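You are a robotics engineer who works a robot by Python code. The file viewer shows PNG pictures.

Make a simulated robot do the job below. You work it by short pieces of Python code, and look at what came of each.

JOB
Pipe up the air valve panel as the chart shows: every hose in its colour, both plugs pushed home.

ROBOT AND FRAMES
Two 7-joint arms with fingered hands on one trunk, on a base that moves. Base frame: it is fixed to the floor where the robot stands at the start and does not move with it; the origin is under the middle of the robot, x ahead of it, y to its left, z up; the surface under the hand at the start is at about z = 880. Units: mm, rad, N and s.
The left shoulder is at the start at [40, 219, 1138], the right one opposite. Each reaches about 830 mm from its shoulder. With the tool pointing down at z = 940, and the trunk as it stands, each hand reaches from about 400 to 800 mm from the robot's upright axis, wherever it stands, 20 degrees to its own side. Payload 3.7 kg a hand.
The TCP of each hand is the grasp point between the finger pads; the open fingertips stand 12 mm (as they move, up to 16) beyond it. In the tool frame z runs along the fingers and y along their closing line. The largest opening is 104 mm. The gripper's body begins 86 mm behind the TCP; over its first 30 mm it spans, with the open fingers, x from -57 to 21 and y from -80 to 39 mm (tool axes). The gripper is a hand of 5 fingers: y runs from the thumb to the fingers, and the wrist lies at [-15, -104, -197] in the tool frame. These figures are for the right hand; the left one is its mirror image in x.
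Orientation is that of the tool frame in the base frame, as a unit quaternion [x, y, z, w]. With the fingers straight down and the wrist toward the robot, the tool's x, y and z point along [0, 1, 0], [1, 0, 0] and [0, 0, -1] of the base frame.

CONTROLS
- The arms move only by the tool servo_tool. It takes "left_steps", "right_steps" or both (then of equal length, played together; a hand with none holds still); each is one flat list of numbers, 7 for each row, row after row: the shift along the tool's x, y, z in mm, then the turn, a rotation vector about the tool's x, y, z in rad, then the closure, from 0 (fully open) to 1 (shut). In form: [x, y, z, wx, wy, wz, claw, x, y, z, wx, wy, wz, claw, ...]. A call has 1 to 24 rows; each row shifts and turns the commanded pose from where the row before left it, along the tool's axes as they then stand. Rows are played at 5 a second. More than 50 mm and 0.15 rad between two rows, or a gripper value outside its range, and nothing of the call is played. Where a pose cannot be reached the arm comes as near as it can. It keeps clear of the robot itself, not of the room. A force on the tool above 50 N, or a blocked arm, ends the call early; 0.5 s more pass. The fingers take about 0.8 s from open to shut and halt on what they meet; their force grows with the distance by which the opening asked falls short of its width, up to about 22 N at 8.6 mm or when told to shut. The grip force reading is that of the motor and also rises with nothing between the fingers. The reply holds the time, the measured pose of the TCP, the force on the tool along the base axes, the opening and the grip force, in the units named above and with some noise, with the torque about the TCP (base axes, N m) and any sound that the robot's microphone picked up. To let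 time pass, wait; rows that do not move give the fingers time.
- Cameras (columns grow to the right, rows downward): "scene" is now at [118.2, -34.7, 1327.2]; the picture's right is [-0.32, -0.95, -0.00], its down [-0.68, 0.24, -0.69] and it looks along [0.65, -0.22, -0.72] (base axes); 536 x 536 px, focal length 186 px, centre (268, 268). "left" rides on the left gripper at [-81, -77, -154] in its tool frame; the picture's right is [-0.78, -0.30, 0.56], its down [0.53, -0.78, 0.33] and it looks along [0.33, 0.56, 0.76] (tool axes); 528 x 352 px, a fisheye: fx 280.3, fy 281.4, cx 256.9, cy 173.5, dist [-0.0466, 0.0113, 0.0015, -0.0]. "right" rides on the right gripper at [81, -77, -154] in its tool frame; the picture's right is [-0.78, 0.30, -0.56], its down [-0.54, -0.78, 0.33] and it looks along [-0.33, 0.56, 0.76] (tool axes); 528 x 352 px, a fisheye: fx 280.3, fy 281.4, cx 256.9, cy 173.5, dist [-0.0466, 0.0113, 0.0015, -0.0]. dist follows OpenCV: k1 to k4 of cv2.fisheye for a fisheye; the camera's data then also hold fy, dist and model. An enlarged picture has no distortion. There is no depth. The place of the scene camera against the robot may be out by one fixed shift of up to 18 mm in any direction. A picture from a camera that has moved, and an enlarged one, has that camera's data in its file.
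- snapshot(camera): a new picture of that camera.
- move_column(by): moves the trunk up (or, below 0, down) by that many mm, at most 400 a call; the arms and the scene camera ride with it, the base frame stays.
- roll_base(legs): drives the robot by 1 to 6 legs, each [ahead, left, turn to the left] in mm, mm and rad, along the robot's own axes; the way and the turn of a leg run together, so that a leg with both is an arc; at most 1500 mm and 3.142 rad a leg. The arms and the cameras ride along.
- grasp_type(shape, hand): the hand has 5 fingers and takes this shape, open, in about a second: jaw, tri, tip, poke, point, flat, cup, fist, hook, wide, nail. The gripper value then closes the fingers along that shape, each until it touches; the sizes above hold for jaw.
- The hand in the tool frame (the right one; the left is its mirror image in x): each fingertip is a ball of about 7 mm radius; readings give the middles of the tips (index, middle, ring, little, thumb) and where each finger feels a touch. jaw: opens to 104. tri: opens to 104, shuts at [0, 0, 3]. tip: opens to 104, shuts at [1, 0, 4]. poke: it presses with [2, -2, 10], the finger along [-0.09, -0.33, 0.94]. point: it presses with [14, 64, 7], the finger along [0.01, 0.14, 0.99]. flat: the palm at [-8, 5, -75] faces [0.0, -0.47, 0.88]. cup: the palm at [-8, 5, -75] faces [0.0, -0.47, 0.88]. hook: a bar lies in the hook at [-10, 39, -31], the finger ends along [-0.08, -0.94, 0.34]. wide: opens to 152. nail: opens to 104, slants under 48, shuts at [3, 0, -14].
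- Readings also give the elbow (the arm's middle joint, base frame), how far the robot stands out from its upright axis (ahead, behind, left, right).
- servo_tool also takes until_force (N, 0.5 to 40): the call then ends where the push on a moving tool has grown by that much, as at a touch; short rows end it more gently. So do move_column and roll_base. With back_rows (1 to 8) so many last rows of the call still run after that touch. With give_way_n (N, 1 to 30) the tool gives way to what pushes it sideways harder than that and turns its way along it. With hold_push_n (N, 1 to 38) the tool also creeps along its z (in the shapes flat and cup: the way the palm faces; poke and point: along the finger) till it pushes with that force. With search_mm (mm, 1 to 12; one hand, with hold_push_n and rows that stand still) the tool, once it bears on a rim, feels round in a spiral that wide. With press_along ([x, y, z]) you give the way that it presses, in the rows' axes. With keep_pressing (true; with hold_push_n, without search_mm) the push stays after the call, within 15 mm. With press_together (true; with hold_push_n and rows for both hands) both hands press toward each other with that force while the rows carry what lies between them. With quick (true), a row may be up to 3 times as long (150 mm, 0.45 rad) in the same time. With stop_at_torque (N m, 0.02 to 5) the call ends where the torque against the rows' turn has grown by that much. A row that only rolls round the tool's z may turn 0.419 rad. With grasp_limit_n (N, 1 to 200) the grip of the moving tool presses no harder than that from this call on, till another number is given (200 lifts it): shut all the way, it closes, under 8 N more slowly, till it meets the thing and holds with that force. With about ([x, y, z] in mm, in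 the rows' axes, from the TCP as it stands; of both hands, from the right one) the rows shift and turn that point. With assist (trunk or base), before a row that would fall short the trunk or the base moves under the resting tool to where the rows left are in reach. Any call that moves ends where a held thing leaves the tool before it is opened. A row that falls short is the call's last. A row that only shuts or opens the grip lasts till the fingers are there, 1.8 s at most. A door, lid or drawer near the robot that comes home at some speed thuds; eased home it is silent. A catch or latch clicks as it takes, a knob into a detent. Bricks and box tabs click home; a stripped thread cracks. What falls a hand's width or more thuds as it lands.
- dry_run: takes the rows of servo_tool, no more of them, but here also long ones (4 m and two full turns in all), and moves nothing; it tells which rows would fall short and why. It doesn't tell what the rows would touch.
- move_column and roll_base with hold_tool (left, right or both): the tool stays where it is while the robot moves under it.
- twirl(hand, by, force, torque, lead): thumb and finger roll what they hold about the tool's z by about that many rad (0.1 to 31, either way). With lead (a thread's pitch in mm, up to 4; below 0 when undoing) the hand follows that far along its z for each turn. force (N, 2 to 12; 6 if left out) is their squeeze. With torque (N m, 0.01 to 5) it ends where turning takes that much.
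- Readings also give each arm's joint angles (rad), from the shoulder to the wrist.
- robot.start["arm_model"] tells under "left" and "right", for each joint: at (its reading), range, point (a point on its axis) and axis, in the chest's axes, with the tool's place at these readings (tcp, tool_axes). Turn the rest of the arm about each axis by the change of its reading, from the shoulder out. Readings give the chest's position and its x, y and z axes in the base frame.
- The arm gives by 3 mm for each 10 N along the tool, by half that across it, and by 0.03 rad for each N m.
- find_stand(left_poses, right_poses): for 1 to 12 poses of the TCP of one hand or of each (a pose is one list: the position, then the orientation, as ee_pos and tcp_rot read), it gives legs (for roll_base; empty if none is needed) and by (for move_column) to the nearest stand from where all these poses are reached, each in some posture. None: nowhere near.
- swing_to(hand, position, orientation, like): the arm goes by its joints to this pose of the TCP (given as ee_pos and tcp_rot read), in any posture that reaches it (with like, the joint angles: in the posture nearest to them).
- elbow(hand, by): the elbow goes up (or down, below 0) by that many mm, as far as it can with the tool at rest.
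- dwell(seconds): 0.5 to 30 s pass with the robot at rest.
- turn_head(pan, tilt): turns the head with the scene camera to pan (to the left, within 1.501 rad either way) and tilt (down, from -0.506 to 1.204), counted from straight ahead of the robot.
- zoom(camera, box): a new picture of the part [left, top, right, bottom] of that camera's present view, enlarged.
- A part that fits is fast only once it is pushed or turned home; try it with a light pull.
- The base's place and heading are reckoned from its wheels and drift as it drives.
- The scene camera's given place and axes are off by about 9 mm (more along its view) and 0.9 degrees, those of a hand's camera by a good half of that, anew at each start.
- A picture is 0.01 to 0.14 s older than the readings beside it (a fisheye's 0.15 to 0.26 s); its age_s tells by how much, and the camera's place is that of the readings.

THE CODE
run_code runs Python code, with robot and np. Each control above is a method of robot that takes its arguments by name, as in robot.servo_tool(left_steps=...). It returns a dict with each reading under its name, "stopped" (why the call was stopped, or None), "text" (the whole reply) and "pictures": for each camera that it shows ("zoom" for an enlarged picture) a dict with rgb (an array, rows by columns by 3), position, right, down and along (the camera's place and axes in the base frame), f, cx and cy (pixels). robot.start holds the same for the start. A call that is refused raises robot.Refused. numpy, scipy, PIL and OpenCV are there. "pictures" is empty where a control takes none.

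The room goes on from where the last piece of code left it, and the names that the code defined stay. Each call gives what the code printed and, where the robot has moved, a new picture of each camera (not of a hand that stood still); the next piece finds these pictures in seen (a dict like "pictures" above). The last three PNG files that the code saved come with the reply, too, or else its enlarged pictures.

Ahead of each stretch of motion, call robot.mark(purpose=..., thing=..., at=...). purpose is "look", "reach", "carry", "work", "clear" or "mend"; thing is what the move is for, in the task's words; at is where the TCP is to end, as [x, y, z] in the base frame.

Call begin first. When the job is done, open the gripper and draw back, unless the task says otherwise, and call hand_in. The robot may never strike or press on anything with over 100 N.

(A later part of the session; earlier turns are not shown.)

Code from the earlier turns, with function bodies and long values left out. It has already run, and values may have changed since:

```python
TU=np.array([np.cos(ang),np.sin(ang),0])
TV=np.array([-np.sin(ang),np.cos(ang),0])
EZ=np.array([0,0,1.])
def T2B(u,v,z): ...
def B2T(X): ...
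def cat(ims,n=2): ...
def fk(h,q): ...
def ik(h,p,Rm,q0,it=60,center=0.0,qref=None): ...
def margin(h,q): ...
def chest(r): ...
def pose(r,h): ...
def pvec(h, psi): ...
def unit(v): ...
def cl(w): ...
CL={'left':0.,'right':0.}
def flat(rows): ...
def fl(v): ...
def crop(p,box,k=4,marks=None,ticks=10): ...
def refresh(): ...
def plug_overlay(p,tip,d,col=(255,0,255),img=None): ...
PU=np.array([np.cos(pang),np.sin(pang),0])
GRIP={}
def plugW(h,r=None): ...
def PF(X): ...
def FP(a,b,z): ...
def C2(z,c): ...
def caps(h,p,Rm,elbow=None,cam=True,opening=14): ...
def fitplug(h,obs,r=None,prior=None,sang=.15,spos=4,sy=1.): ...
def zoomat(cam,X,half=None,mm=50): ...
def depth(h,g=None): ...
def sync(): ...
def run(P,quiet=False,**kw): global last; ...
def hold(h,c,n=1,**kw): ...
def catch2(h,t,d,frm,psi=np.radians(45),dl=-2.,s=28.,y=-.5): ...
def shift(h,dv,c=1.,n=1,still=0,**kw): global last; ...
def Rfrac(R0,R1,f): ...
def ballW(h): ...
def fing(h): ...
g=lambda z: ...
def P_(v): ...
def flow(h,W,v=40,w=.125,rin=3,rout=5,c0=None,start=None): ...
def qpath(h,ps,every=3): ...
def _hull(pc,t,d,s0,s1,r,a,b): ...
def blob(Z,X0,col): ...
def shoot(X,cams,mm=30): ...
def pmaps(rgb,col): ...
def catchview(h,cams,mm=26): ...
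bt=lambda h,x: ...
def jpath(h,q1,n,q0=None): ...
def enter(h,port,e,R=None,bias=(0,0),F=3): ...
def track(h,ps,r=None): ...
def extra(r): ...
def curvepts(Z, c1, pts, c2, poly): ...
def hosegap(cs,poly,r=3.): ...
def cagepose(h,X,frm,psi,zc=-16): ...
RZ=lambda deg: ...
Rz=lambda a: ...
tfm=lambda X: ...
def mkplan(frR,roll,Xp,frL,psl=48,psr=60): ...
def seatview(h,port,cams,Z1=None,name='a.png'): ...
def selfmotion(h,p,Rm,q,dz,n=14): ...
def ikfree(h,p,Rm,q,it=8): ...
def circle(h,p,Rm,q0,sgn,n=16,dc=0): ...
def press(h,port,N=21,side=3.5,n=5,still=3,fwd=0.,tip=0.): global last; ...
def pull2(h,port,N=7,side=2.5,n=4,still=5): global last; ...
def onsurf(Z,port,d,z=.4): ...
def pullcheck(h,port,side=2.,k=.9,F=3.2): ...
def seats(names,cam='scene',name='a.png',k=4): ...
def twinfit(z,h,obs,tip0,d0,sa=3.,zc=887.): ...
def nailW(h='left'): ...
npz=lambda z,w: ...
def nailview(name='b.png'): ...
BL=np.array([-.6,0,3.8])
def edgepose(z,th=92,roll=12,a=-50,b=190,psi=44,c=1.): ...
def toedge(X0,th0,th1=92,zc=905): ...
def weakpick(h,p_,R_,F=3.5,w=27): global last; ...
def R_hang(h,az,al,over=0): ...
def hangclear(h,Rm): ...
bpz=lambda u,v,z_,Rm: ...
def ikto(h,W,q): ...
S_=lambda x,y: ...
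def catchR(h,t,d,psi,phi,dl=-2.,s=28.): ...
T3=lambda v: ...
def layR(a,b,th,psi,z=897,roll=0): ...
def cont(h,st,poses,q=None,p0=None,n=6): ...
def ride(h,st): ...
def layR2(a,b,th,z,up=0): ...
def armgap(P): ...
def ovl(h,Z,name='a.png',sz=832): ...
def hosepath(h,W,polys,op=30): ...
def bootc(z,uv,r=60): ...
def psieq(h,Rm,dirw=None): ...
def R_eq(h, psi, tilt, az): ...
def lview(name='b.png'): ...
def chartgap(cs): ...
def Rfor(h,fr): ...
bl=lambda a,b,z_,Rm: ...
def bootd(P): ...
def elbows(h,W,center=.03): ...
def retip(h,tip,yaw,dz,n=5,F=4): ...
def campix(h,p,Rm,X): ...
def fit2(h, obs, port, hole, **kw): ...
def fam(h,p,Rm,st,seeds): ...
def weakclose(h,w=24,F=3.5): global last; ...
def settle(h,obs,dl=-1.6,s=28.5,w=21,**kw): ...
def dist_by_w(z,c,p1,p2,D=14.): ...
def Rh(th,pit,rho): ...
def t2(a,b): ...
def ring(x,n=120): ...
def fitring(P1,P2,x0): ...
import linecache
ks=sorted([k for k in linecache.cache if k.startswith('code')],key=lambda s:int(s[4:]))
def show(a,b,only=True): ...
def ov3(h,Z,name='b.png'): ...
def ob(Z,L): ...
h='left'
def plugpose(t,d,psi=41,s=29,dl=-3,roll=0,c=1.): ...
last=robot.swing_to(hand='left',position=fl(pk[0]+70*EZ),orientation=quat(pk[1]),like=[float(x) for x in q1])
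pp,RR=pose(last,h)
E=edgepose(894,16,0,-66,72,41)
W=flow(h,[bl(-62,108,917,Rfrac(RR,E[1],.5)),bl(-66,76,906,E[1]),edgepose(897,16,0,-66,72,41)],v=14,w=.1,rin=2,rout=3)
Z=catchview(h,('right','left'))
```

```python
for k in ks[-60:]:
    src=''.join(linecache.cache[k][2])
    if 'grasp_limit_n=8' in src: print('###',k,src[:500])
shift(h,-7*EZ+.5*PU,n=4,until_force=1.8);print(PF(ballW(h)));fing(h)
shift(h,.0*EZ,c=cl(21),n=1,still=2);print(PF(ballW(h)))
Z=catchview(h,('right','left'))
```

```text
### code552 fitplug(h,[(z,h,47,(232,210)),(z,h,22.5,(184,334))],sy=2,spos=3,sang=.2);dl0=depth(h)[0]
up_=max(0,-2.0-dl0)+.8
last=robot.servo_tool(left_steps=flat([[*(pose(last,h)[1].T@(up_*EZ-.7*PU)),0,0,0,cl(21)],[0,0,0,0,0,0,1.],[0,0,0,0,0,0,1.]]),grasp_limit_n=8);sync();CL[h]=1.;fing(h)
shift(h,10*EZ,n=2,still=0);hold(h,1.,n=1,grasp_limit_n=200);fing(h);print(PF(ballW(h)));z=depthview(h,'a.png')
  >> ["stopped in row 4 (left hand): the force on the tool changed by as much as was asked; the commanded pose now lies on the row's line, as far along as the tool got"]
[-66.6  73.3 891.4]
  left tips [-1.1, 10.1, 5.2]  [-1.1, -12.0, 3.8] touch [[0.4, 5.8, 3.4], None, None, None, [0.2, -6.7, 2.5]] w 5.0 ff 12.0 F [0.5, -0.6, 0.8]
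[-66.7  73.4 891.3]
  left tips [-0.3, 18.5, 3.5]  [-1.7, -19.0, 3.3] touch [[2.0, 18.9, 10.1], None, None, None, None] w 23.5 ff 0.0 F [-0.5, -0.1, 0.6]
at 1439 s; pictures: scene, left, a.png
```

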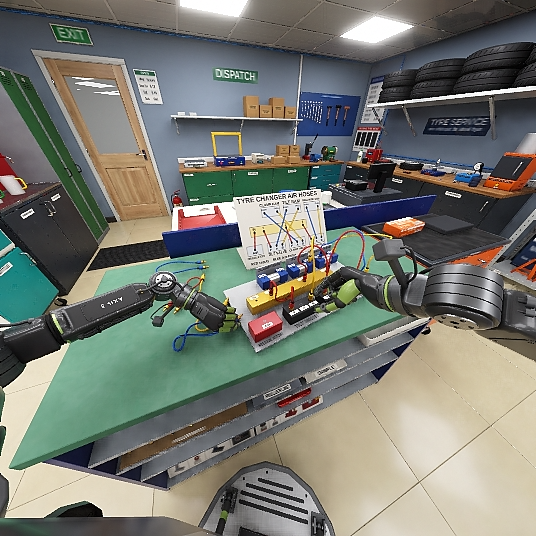

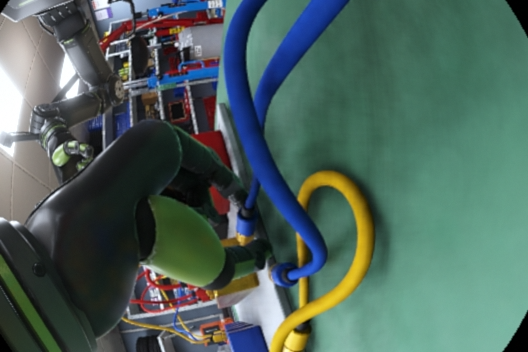

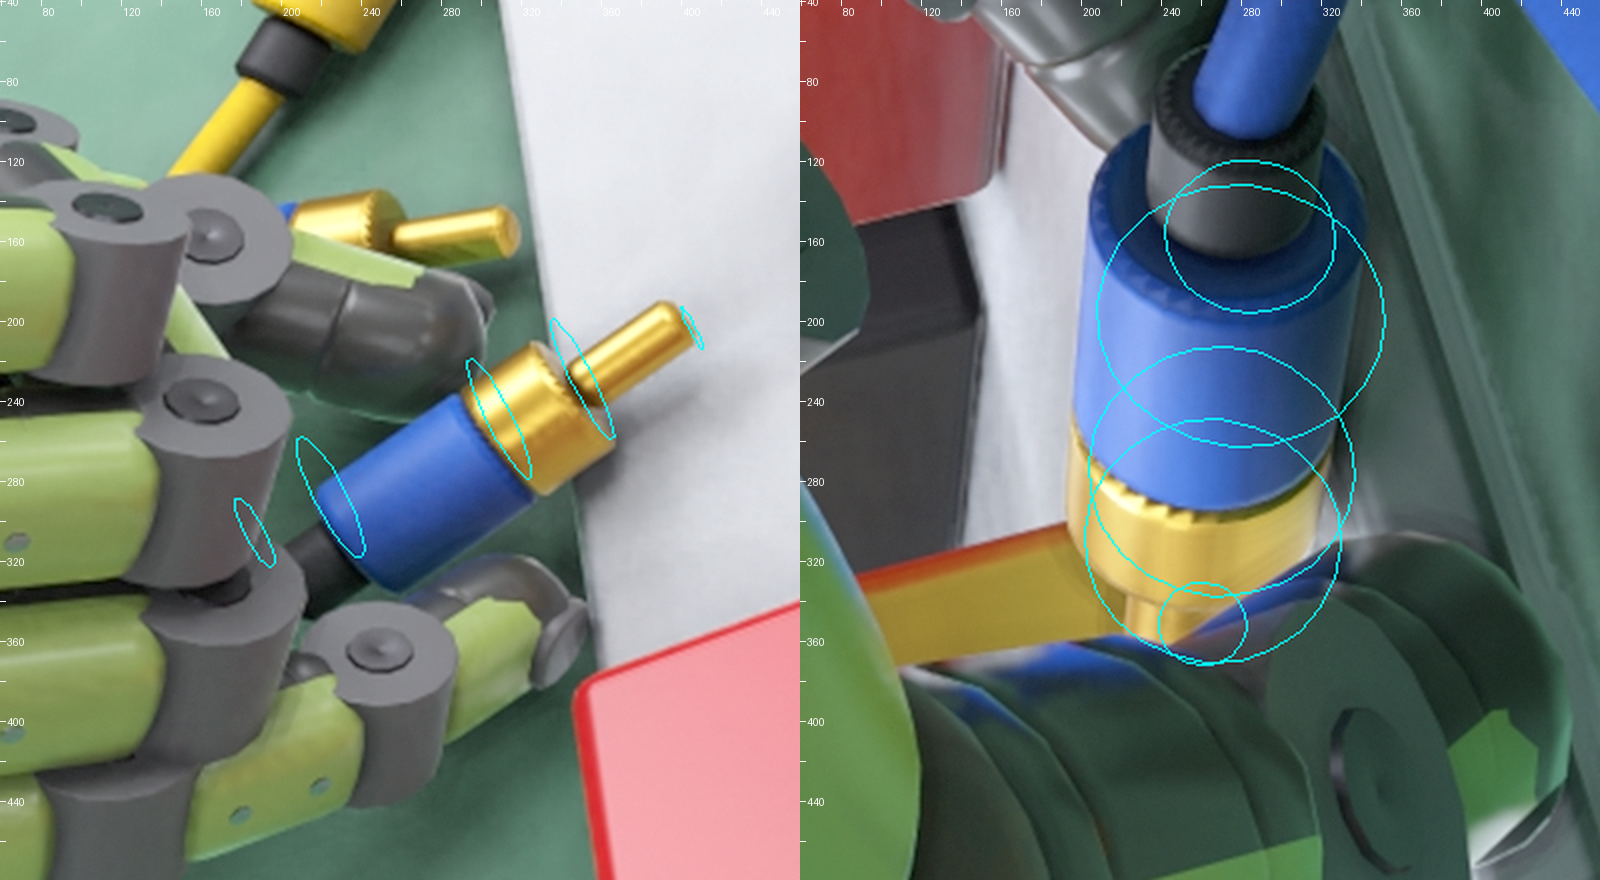

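```python
fitplug(h,[(Z['left'],'left',47,(280.5,92.5)),(Z['left'],'left',40,(274,146.5)),(Z['left'],'left',0,(246,343)),(Z['right'],'right',0,(400.5+6,200-6)),(Z['right'],'right',40,(237.5+6,308.5-6))],sy=5,spos=4,sang=.3);depth(h)
tw,dw_=plugW(h);print(PF(tw),np.degrees(np.arctan2(dw_@TV,dw_@TU)),np.degrees(np.arcsin(dw_[2])))
pk=plugpose(tw,dw_,40.5,s=29.3,dl=-1.3);print(PF(pk[0]+pk[1]@BL),[PF(pk[0]+pk[1]@np.array(x)).round(1) for x in((0,18,3.8),(0,11,3.8),(0,-18,3.8))])
```

```text
left tip [24.2 -1.7 22.9] centre [2.5 2.2 2.5] y0 -0.2 psi 46.8 side -7.6 res/sigma [ 0.3  1.3  0.1  0.5 -1.1  1.9  0.8 -0.1 -1.7  2. ]
   left depth offset -3.1 (+ is outward), grip 31.1 from tip, y 2.4
[-36.6  79.1 897.7] 23.681037552070524 5.896095566244088
[-64.4  71.  893.3] [array([-59.4,  53.7, 893.8]), array([-61.2,  60.5, 893.8]), array([-68.8,  88.5, 893.8])]
at 1439 s; pictures: none, as the robot has not moved
```

```python
G=tw-30*dw_
for pit in(41,37,34):
    E=edgepose(0,17,0,0,0,pit);Rm=E[1];nn=unit(np.cross([0,1.,0],pvec(h,np.radians(pit+6))));nn*=np.sign(nn[2]);p_=G-Rm@(BL-1.3*nn+np.array([0,-.3,0]))
    cs=caps(h,p_,Rm);print(pit,PF(p_+Rm@BL),[round(min(x[2],y[2])-r) for x,y,r in cs[6:]],PF(cs[-1][0]).round(),PF(cs[-1][1]).round(),cs[-1][2])
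z=zoomat('scene',FP(-170,80,900),mm=130);crop(g(z),(0,0,536,536),2,ticks=20).save('a.png')
```

```text
41 [-65.2  71.  893.3] [921, 937, 952, 923, 938, 958, 968, 941, 964, 917, 930] [-261.  127.  939.] [-230.  143. 1006.] 9
37 [-65.2  71.  893.3] [919, 935, 950, 921, 936, 957, 963, 935, 956, 904, 917] [-264.  126.  926.] [-237.  141.  995.] 9
34 [-65.2  71.  893.3] [918, 934, 949, 919, 935, 956, 960, 931, 950, 894, 907] [-265.  126.  916.] [-242.  141.  987.] 9
at 1439 s; pictures: a.png
```

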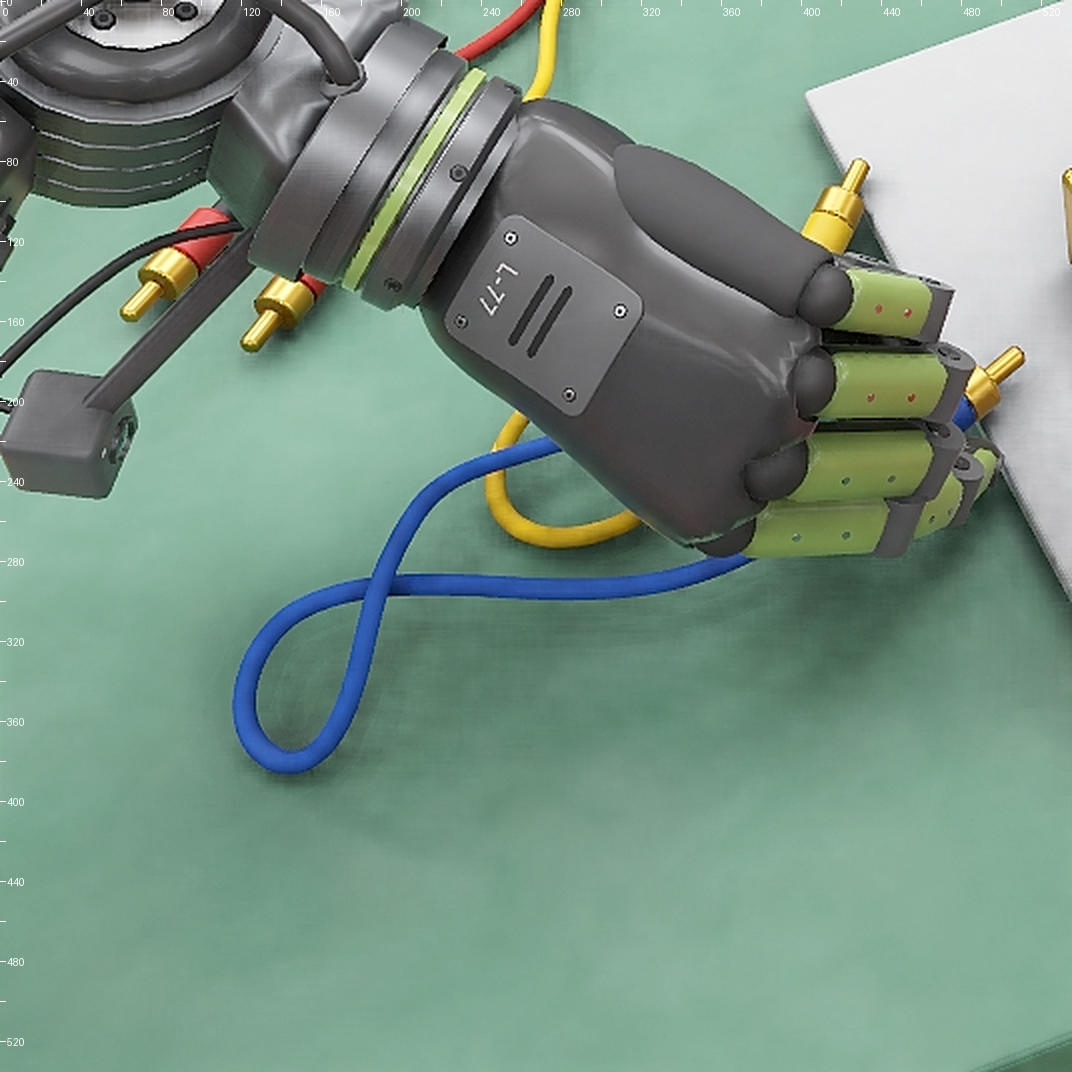

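```python
pit=35;Rm=edgepose(0,17,0,0,0,pit)[1];nn=unit(np.cross([0,1.,0],pvec(h,np.radians(pit+6))));nn*=np.sign(nn[2]);p_=G-Rm@(BL-1.3*nn+np.array([0,-.3,0]))
pp,RR=pose(last,h)
run({h:[(pp+(p_-pp)*f+1*EZ*(f<1),Rfrac(RR,Rm,f),cl(21)) for f in(.4,.8,1,1)]},until_force=3);print(PF(ballW(h)))
pp,RR=pose(last,h);GRIP[h]=(RR.T@(tw-pp),RR.T@dw_);depth(h);Z=catchview(h,('right','left'))
```

```text
left err [0.9 0.3 1.3] rot 0.006
[-64.3  71.3 894.5]
   left depth offset -0.1 (+ is outward), grip 29.0 from tip, y -0.3
  left tips [0.4, 17.5, 3.2]  [-1.7, -19.0, 3.3] touch [[0.2, 18.2, 12.1], None, None, None, None] w 22.6 ff 0.0 F [-1.0, 0.1, 0.2]
at 1440 s; pictures: scene, left, a.png
```

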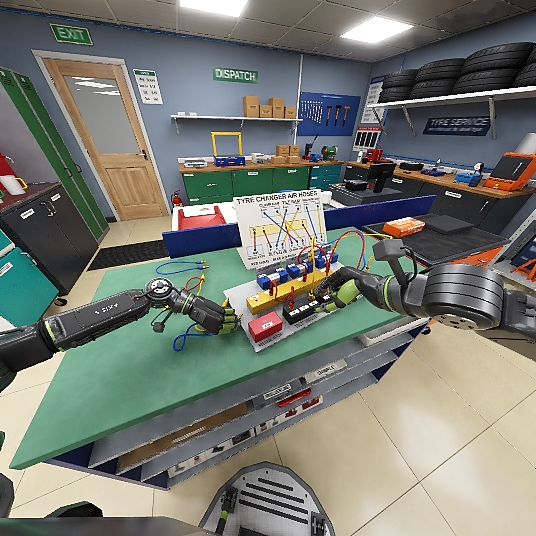

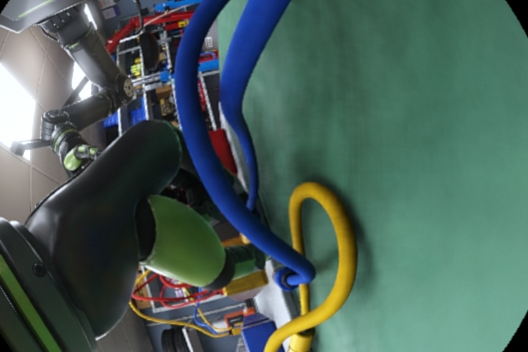

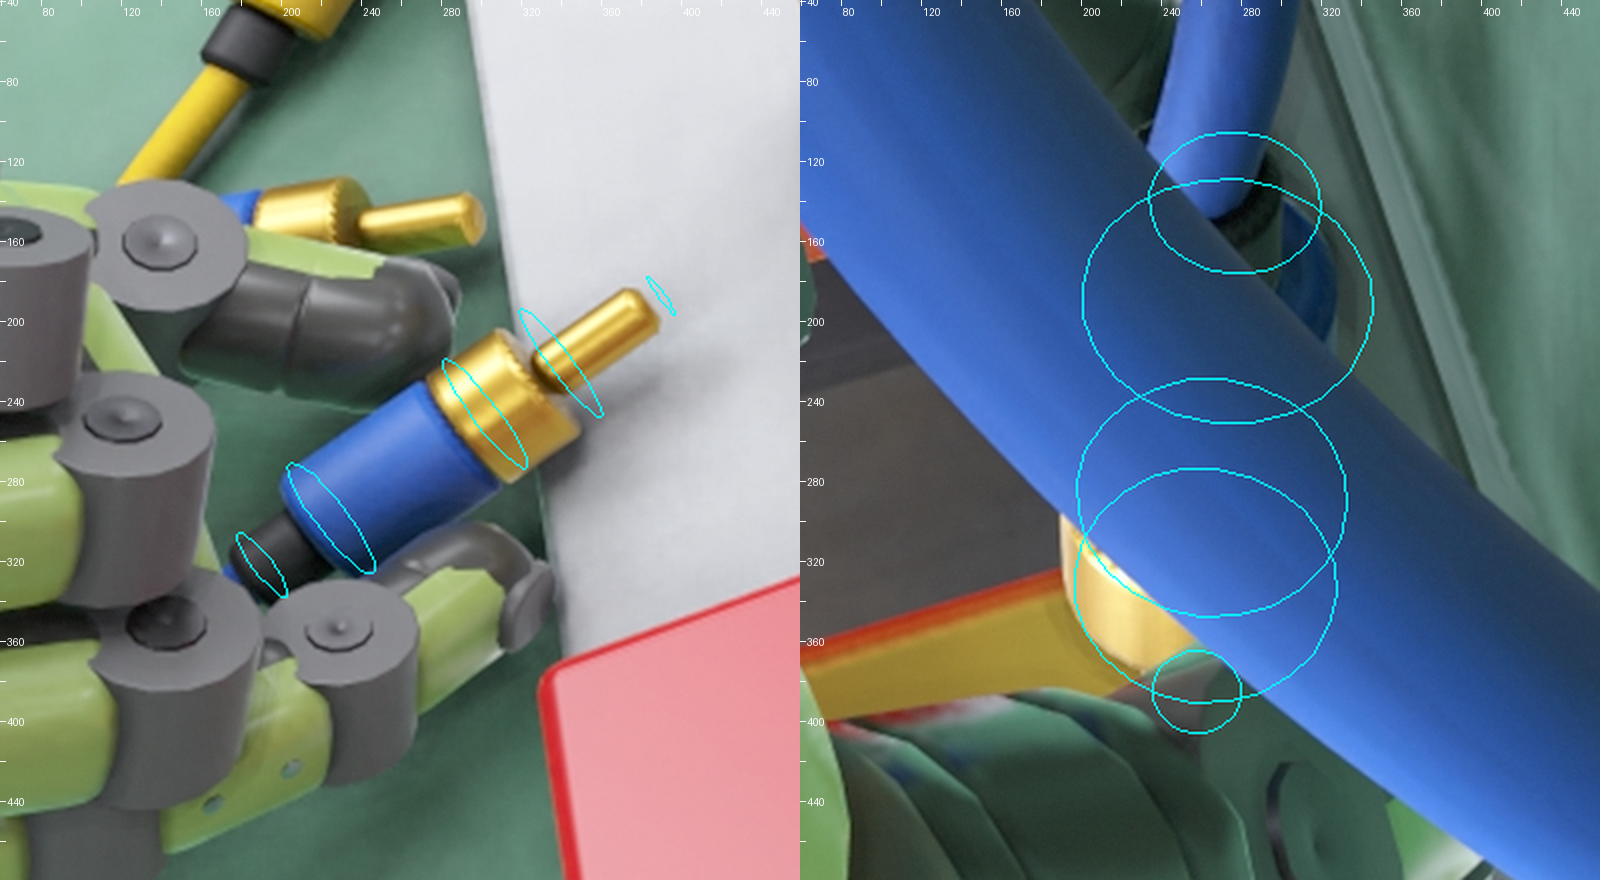

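```python
last=robot.servo_tool(left_steps=flat([[*(pose(last,h)[1].T@(-.2*EZ-.8*PU)),0,0,0,cl(21)],[0,0,0,0,0,0,1.],[0,0,0,0,0,0,1.]]),grasp_limit_n=8);sync();CL[h]=1.;fing(h)
robot.mark(purpose='carry',thing='blue hose for tilt valve A to tilt ram PUSH',at=fl(pose(last,h)[0]+14*EZ))
shift(h,14*EZ,n=2,still=0);hold(h,1.,n=1,grasp_limit_n=200);print(PF(ballW(h)));Z=catchview(h,('right','left'))
```

```text
left tips [-0.7, 10.2, 4.0]  [0.3, -13.4, 2.8] touch [[-0.1, 6.2, 2.6], None, None, None, [1.7, -7.2, 1.4]] w 11.2 ff 8.0 F [0.9, -0.3, -0.3]
[-65.   70.6 907.5]
  left tips [-0.7, 10.2, 4.0]  [2.1, -10.0, 2.1] touch [[-0.1, 7.1, 2.7], None, None, None, [2.0, -6.2, 2.4]] w 8.8 ff 22.3 F [0.9, -0.3, -0.3]
at 1444 s; pictures: scene, left, a.png
```

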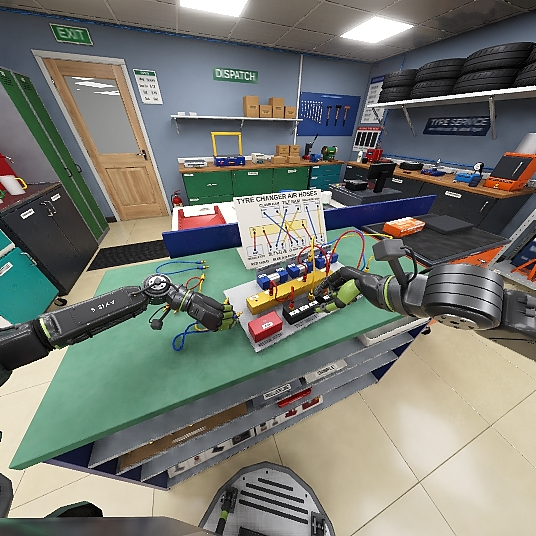

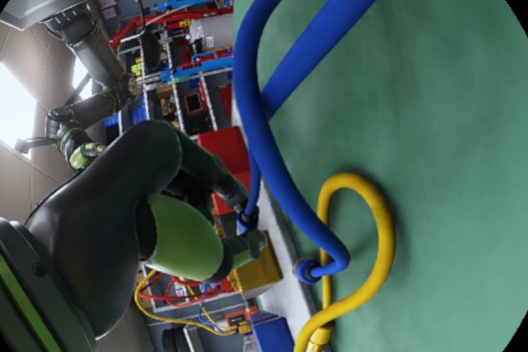

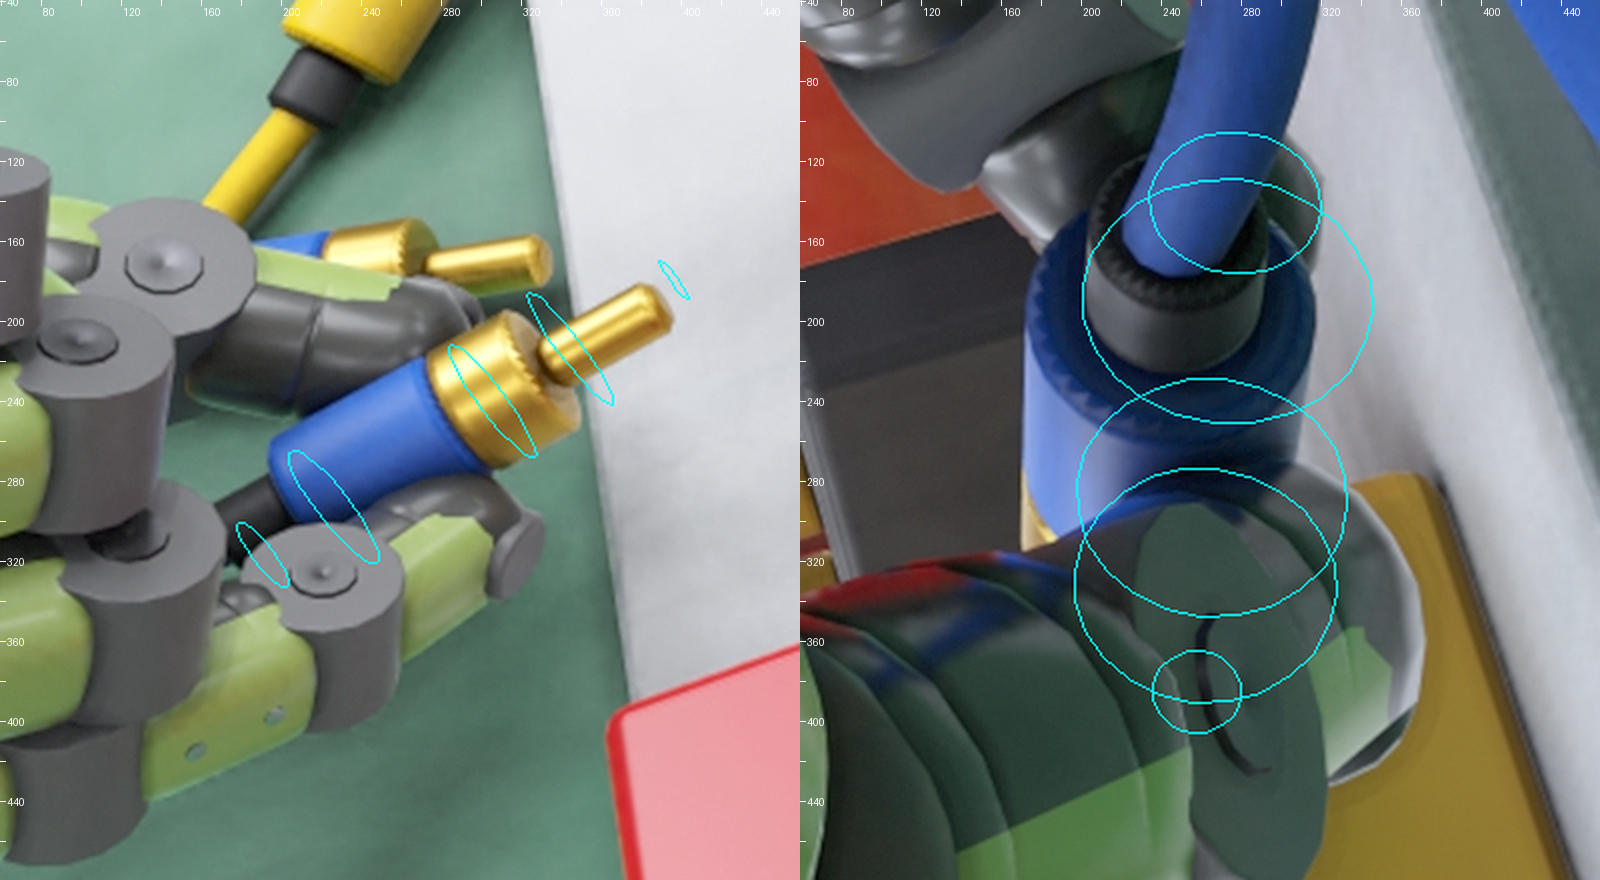

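```python
fitplug(h,[(Z['left'],'left',47,(249,155)),(Z['left'],'left',40,(246,200)),(Z['right'],'right',0,(389+7,193-6)),(Z['right'],'right',40,(212+7,286-6))],sy=2,spos=3,sang=.2);depth(h)
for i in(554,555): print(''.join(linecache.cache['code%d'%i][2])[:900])
c,Cm=chest(last);print(np.round(last['left_joint angles'],2))
Rh3=R_eq('left',28,28,-10);Wt=bpz(400,150,1440,Rh3)
q1,e,er=ik(h,Cm.T@(Wt[0]-c),Cm.T@Wt[1],np.array([1.1,.6,-.5,1.5,.3,1.1,.3]),it=60,center=0.);print(q1.round(2),e,B2T(c+Cm@fk(h,q1)[2][3]))
J=jpath(h,q1,8);print([B2T(a+b@BL).round().astype(int).tolist() for a,b,_ in J]);print([T3(b@GRIP[h][1]).round(1).tolist() for a,b,_ in J]);print([psieq(h,b) for a,b,_ in J])
```

```text
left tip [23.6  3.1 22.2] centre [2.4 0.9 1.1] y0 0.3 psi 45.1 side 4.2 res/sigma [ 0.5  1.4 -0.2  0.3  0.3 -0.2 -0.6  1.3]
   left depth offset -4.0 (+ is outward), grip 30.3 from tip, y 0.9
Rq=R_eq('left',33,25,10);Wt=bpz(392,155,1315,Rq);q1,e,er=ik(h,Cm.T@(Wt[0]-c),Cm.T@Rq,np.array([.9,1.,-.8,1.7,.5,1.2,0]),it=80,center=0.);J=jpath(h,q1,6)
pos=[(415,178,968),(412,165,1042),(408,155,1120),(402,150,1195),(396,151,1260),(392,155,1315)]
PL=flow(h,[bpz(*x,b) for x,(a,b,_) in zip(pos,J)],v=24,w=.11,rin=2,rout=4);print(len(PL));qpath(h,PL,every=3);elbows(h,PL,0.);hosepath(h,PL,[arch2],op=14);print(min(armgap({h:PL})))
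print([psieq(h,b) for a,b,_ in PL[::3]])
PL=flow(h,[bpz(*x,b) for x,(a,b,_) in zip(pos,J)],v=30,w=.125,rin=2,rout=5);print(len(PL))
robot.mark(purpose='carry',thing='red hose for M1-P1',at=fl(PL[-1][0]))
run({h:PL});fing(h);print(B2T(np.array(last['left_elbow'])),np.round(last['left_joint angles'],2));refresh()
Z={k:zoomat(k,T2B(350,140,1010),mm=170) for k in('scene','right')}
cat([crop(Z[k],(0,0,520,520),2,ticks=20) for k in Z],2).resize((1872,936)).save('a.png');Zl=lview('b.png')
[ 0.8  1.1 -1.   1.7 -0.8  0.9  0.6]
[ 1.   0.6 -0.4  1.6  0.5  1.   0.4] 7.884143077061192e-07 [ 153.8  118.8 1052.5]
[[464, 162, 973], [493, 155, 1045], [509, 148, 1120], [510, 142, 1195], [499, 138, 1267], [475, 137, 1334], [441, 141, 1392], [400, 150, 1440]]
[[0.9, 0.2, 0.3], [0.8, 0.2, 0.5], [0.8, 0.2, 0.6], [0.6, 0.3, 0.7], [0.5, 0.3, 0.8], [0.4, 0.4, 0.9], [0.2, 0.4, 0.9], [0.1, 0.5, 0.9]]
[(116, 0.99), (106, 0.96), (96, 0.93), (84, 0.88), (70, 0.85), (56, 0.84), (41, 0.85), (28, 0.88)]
at 1444 s; pictures: none, as the robot has not moved
```

```python
z0=Z['left'];last=robot.dwell(seconds=2);sync();fing(h);GR=GRIP[h]
z1=zoomat('left',plugW(h)[0]-26*plugW(h)[1],mm=26);last=robot.dwell(seconds=1.5);sync();fing(h);z2=zoomat('left',plugW(h)[0]-26*plugW(h)[1],mm=26)
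cat([crop(g(dict(z,rgb=np.array(plug_overlay(C2(z,h),*plugW(h),col=(0,255,255))))),(60,40,460,480),2,ticks=20) for z in(z1,z2)],2).save('a.png')
```

```text
left tips [-0.7, 10.2, 4.0]  [-0.7, -10.9, 1.8] touch [[-0.9, 6.9, 2.6], None, None, None, [0.9, -5.8, 2.1]] w 8.1 ff 22.0 F [1.1, -0.2, 0.0]
  left tips [-0.7, 10.2, 4.0]  [-0.7, -10.9, 1.8] touch [[-0.8, 7.5, 2.4], None, None, None, [-0.3, -5.2, 2.5]] w 8.1 ff 21.6 F [-0.6, 0.2, -0.4]
at 1447 s; pictures: scene, a.png
```

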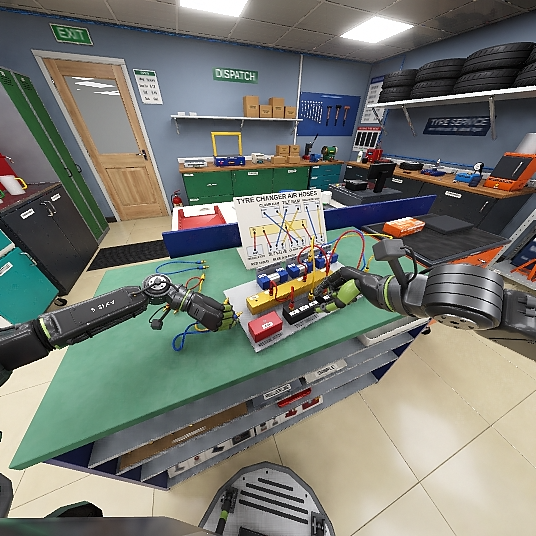

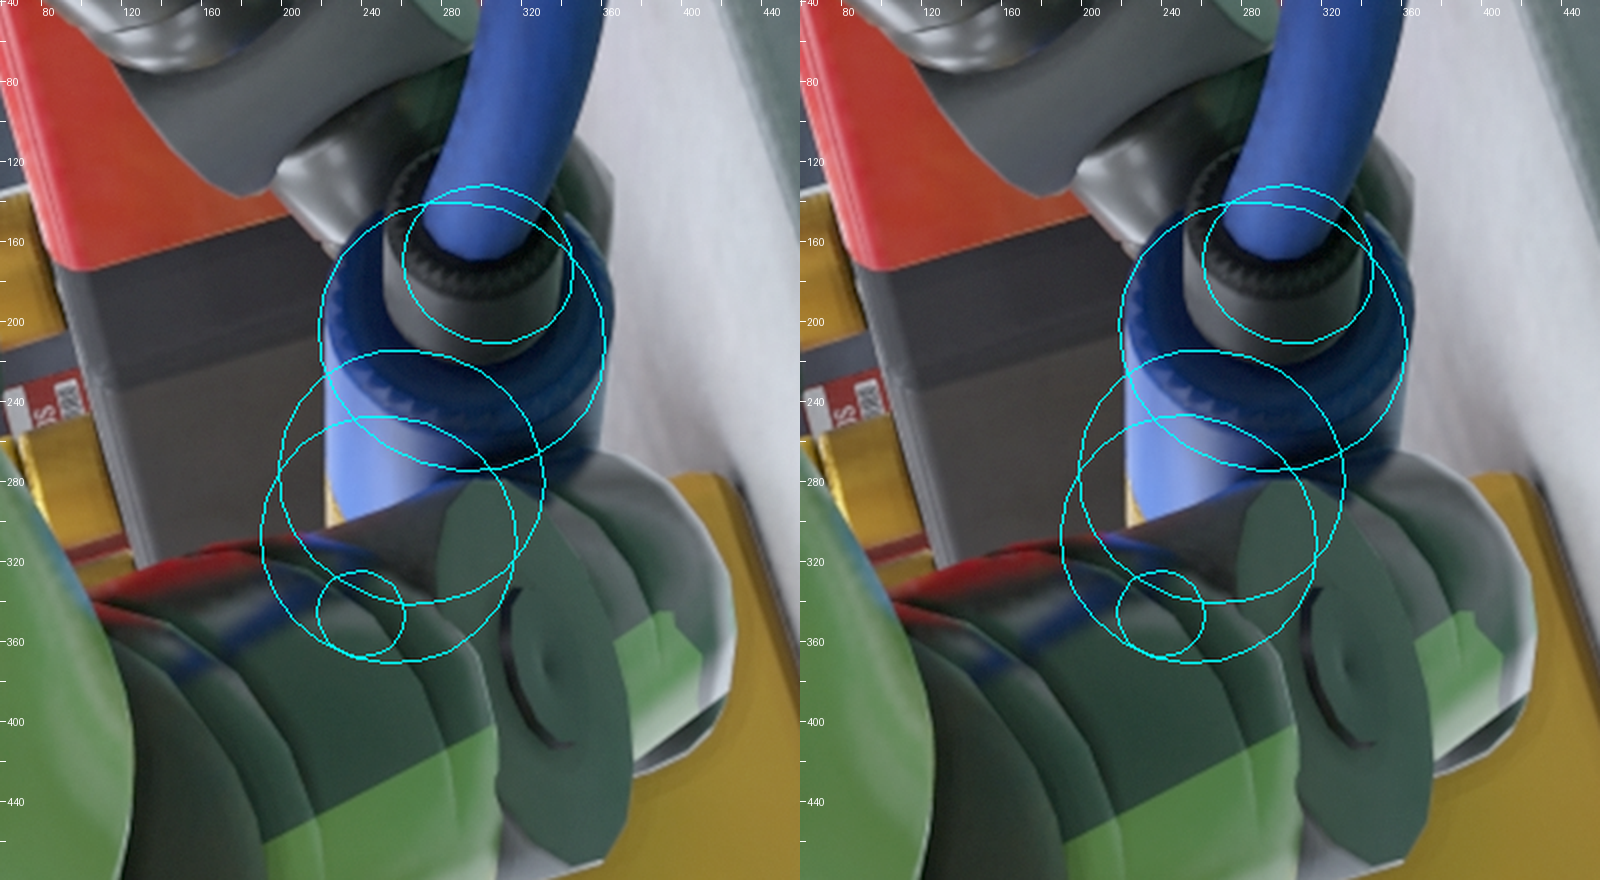

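```python
fitplug(h,[(z2,'left',47,(297,148)),(z2,'left',40,(295,194)),(z2,'left',22.5,(288,272)),(z2,'left',22.5,(288,272)),(z2,'left',47,(297,148))],sy=2,spos=3,sang=.4);depth(h)
Wt=bpz(400,150,1455,Rh3);q1,e,er=ik(h,Cm.T@(Wt[0]-c),Cm.T@Wt[1],q1,it=60,center=0.);J=jpath(h,q1,8)
pos=[(425,160,968),(418,152,1040),(410,146,1115),(404,143,1190),(400,143,1262),(398,145,1330),(398,148,1395),(400,150,1455)]
PL=flow(h,[bpz(*x,b) for x,(a,b,_) in zip(pos,J)],v=28,w=.125,rin=2,rout=5);print(len(PL));qpath(h,PL,every=4);elbows(h,PL,.03);print(min(armgap({h:PL})))
```

```text
left tip [20.5 -0.5 24.1] centre [1.1 0.8 1.4] y0 0.4 psi 40.5 side -2.6 res/sigma [ 0.   0.2 -0.1 -0.4 -0.   0.1 -0.   0.1  0.   0.2]
   left depth offset -2.9 (+ is outward), grip 29.2 from tip, y 0.8
23
    0 [421 166 917] [ 0.75  1.14 -0.98  1.74 -0.82  0.96  0.59] m 0.77 e 0
    4 [ 417  154 1021] [ 0.65  1.21 -0.78  1.78 -0.42  1.04  0.42] m 0.73 e 0
    8 [ 405  145 1132] [ 0.63  1.22 -0.63  1.79 -0.09  1.13  0.37] m 0.72 e 0
    12 [ 397  143 1243] [ 0.69  1.11 -0.51  1.77  0.15  1.16  0.41] m 0.75 e 0
    16 [ 394  147 1355] [ 0.85  0.87 -0.44  1.7   0.33  1.09  0.46] m 0.81 e 0
    20 [ 397  151 1441] [ 1.01  0.61 -0.4   1.62  0.45  1.01  0.44] m 0.89 e 0
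    22 [ 397  151 1452] [ 1.03  0.57 -0.39  1.61  0.47  1.    0.43] m 0.90 e 0
[[  -5  -20  -30  -26   -4   43  112  158]
 [  70   60   54   57   69   91  113  121]
 [1079 1085 1092 1089 1076 1059 1053 1058]]
192
at 1447 s; pictures: none, as the robot has not moved
```

```python
robot.mark(purpose='carry',thing='blue hose for tilt valve A to tilt ram PUSH',at=fl(PL[-1][0]))
run({h:PL});fing(h);print(B2T(np.array(last['left_elbow'])),np.round(last['left_joint angles'],2));refresh()
Z={k:zoomat(k,T2B(390,130,1080),mm=200) for k in('scene','right')}
cat([crop(Z[k],(0,0,520,520),2,ticks=20) for k in Z],2).resize((1872,936)).save('a.png');Zl=lview('b.png')
```

```text
>> ['stopped in row 11 (left hand): the held thing left the tool; the commanded pose is now the measured one']
   left err [   3.6   -7.5 -312.1] rot 1.074
  left tips [-3.3, 4.6, 1.0]  [-5.0, -4.9, 0.5] touch [None, [6.4, -3.4, -33.1], None, None, [3.0, -11.6, -23.3]] w 5.9 ff 21.9 F [0.4, -0.4, 0.2]
[ -28.4   56.  1088.4] [ 0.6  1.2 -0.6  1.8 -0.1  1.1  0.4]
at 1450 s; pictures: scene, left, a.png, b.png
```

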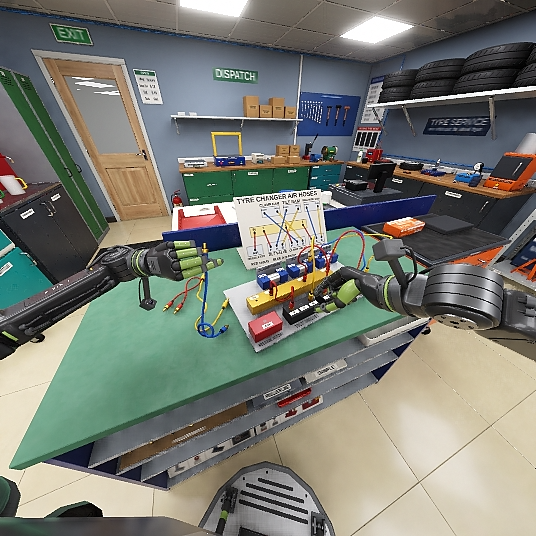

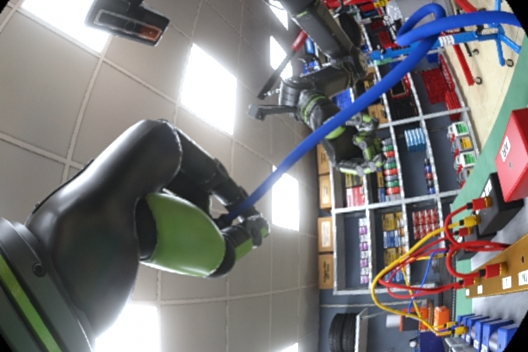

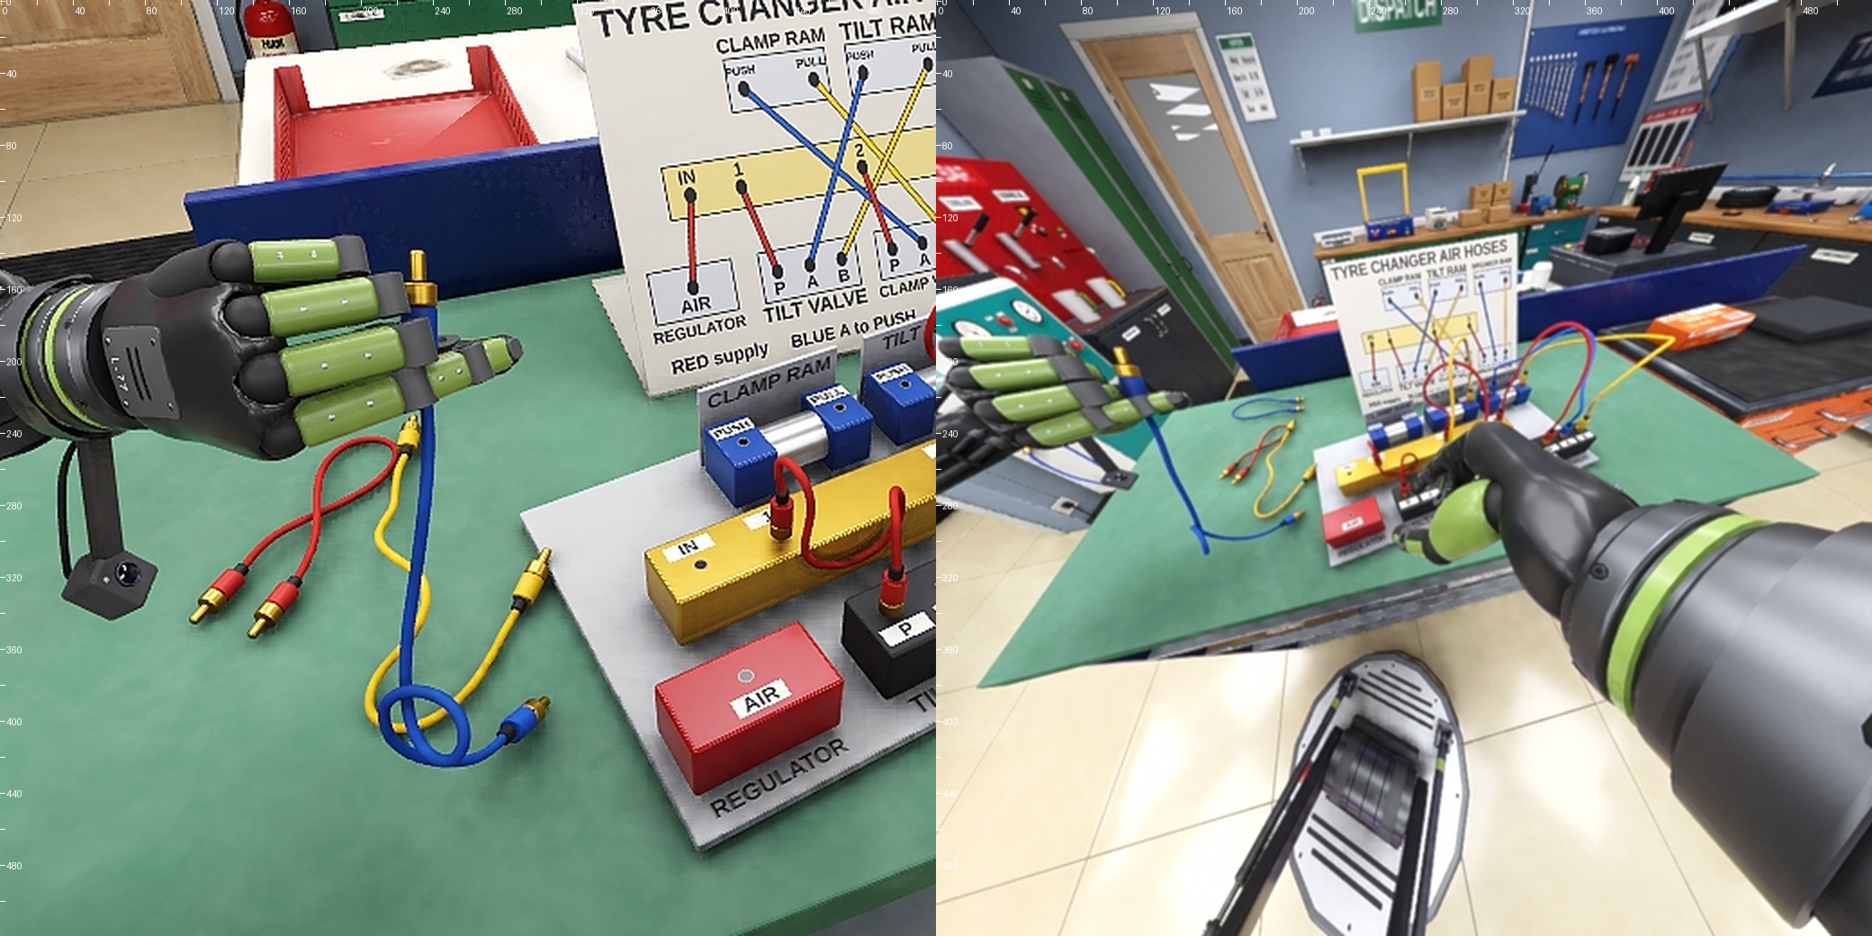

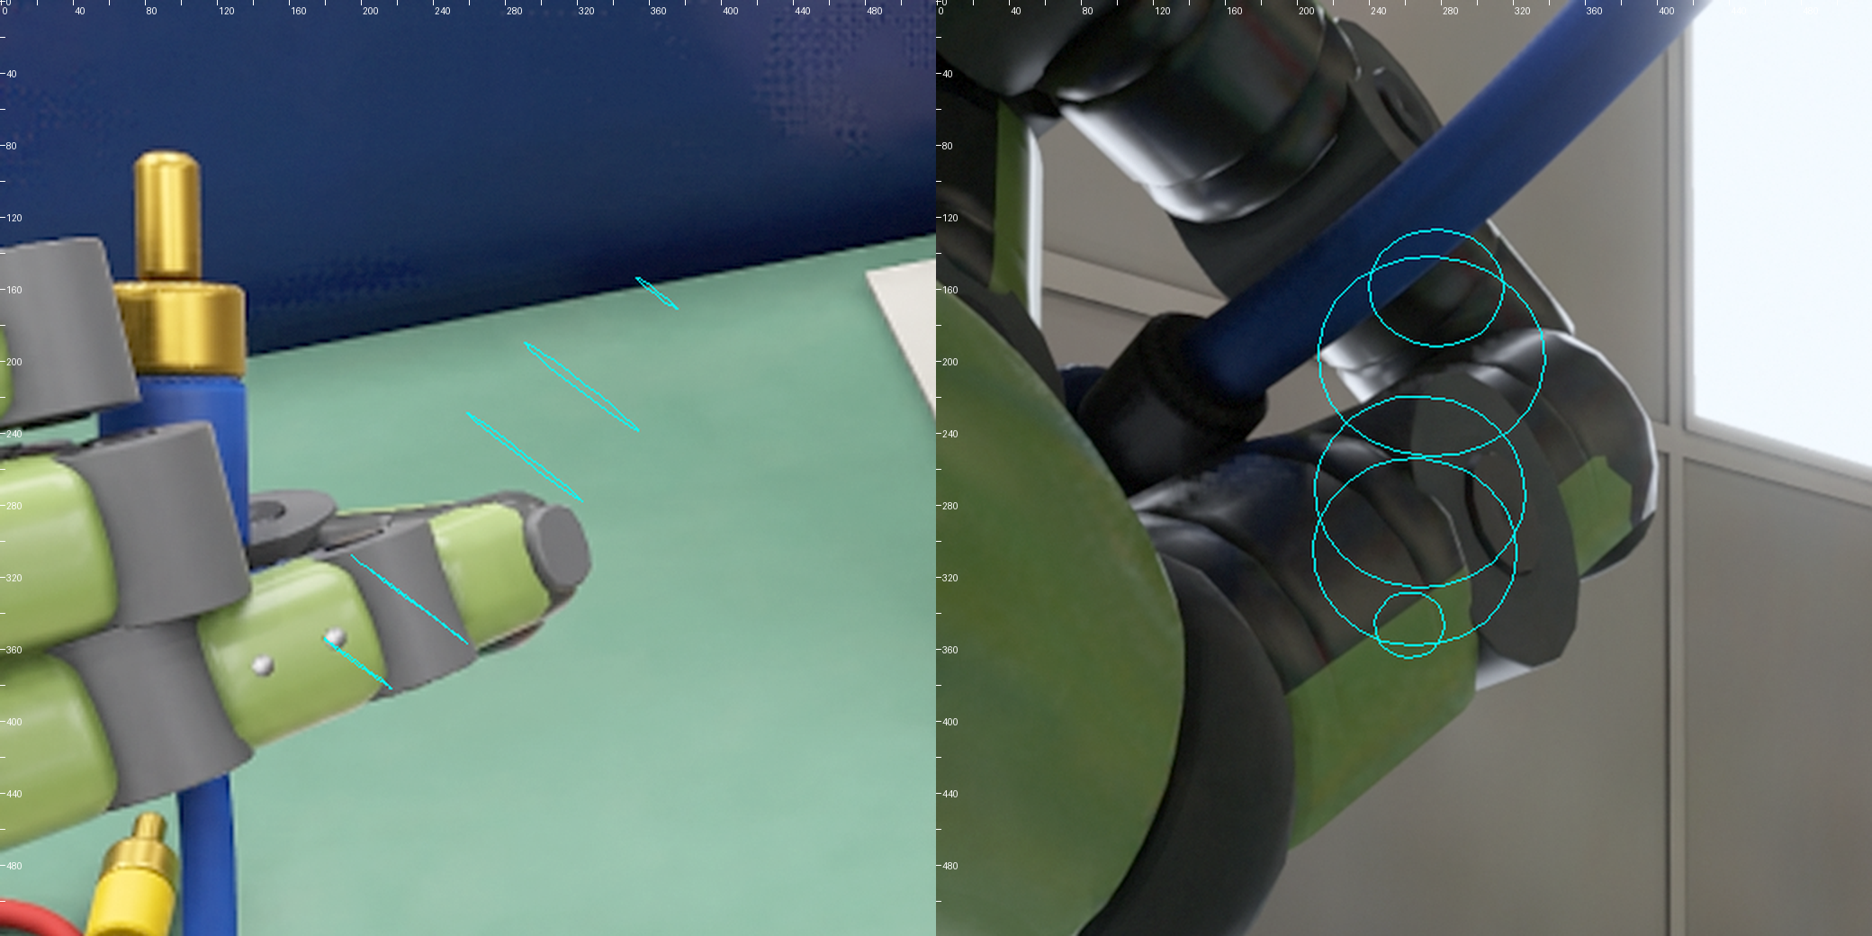

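```python
c,Cm=chest(last);pl,Rl=pose(last,'left');print(B2T(pl),[T3(Rl[:,i]) for i in range(3)])
W=flow('left',[(T2B(430,130,1280),Rl,1.),(T2B(470,110,1430),Rl,1.)],v=22,rin=3,rout=6);qpath('left',W,every=5);elbows('left',W,.03)
pc_,Rc_,nc_=catch2('right',T2B(445,105,1000),-EZ,45,np.radians(41),dl=-1,s=29)
_,qc=cont('right',(c,Cm),[(pc_,Rc_)]);print(_,qc.round(2))
BR=np.array([.6,0,3.8])
for az in(110,130,150,170):
  for X in((560,100,1455),(520,110,1455)):
    Rm=R_eq('right',30,28,az);p_=T2B(*X)-Rm@BR
    for seed in([1.1,.4,-.5,1.5,.4,1.1,.3],):
        q1,e,er=ik('right',Cm.T@(p_-c),Cm.T@Rm,np.array(seed),it=80,center=0.);print(az,X,q1.round(2),round(e,1),round(margin('right',q1),2),B2T(c+Cm@fk('right',q1)[2][3]).round())
```

```text
[ 402.1  144.1 1140.2] [array([0. , 0.4, 0.9]), array([ 0.1, -0.9,  0.4]), array([ 1. ,  0.1, -0. ])]
    0 [ 403  144 1144] [ 0.62  1.21 -0.59  1.79 -0.08  1.14  0.39] m 0.72 e 0
    5 [ 419  135 1231] [ 0.87  1.19 -0.59  1.84 -0.12  1.03  0.65] m 0.67 e 0
    10 [ 442  124 1331] [ 1.22  1.08 -0.66  1.79 -0.24  0.93  0.97] m 0.72 e 0
    15 [ 466  112 1415] [ 1.53  0.94 -0.76  1.67 -0.34  0.9   1.19] m 0.85 e 0
    18 [ 470  110 1430] [ 1.58  0.91 -0.77  1.63 -0.36  0.9   1.23] m 0.88 e 0
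[[ -29  -23   -6   17   46   69   77]
 [  55   64   81  100  118  128  131]
 [1091 1101 1113 1132 1159 1186 1196]]
[0.23] [ 1.2  0.2 -1.3  2.1  0.6 -1.4  2. ]
110 (560, 100, 1455) [ 1.2  0.1 -0.6  1.5  0.2  0.8 -0.1] 0.0 0.51 [ 723. -163. 1069.]
110 (520, 110, 1455) [ 1.2  0.  -0.7  1.5  0.2  0.7 -0.2] 0.0 0.42 [ 699. -147. 1069.]
130 (560, 100, 1455) [ 1.2  0.1 -0.7  1.3  0.3  1.   0.2] 0.0 0.47 [ 717. -148. 1096.]
130 (520, 110, 1455) [ 1.2 -0.  -0.7  1.2  0.3  1.   0.1] 0.0 0.39 [ 695. -134. 1097.]
150 (560, 100, 1455) [ 1.4 -0.  -0.7  1.   0.4  1.3  0.5] 0.0 0.38 [ 696. -128. 1125.]
150 (520, 110, 1455) [ 1.4 -0.1 -0.7  1.   0.4  1.3  0.4] 0.0 0.31 [ 674. -116. 1127.]
170 (560, 100, 1455) [ 1.4 -0.1 -0.8  0.7  0.5  1.6  0.8] 0.0 0.26 [ 662. -107. 1158.]
170 (520, 110, 1455) [ 1.5 -0.2 -0.8  0.7  0.5  1.6  0.7] 0.0 0.17 [ 637.  -98. 1163.]
at 1450 s; pictures: none, as the robot has not moved
```

```python
nh=unit(Rc_[:,2]*[1,1,0]);pr,Rr_=pose(last,'right')
W=flow('left',[(T2B(418,135,1280),Rl,1.),(T2B(445,122,1385),Rl,1.),(T2B(470,112,1432),Rl,1.)],v=20,rin=3,rout=7)
Wr=flow('right',[(pc_-90*nh+22*EZ,Rc_,cl(32))],v=10,w=.05);Wr=[(pr,Rr_,cl(32))]*(len(W)-len(Wr))+Wr;print(len(W),min(armgap({'left':W,'right':Wr})))
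robot.mark(purpose='mend',thing='blue hose: plug slipped in the left fingers, hand the free plug to the right',at=fl(W[-1][0]))
run({'left':W,'right':Wr});robot.dwell(seconds=2);sync();fing('left')
X=T2B(440,105,1060);Z={k:zoomat(k,X,mm=100) for k in('scene','right')}
cat([crop(Z[k],(0,0,520,520),2,ticks=20) for k in Z],2).resize((1872,936)).save('a.png')
```

```text
21 209
   left err [-0.4 -1.1  0.4] rot 0.001
   right err [-0.3  0.9 -1. ] rot 0.005
  left tips [-1.5, 3.4, 1.5]  [-5.0, -4.9, 0.5] touch [None, [7.3, -0.4, -33.0], None, None, [-1.7, -8.4, -25.0]] w 3.4 ff 22.0 F [-0.5, 0.4, -0.4]
at 1459 s; pictures: scene, right, left, a.png
```

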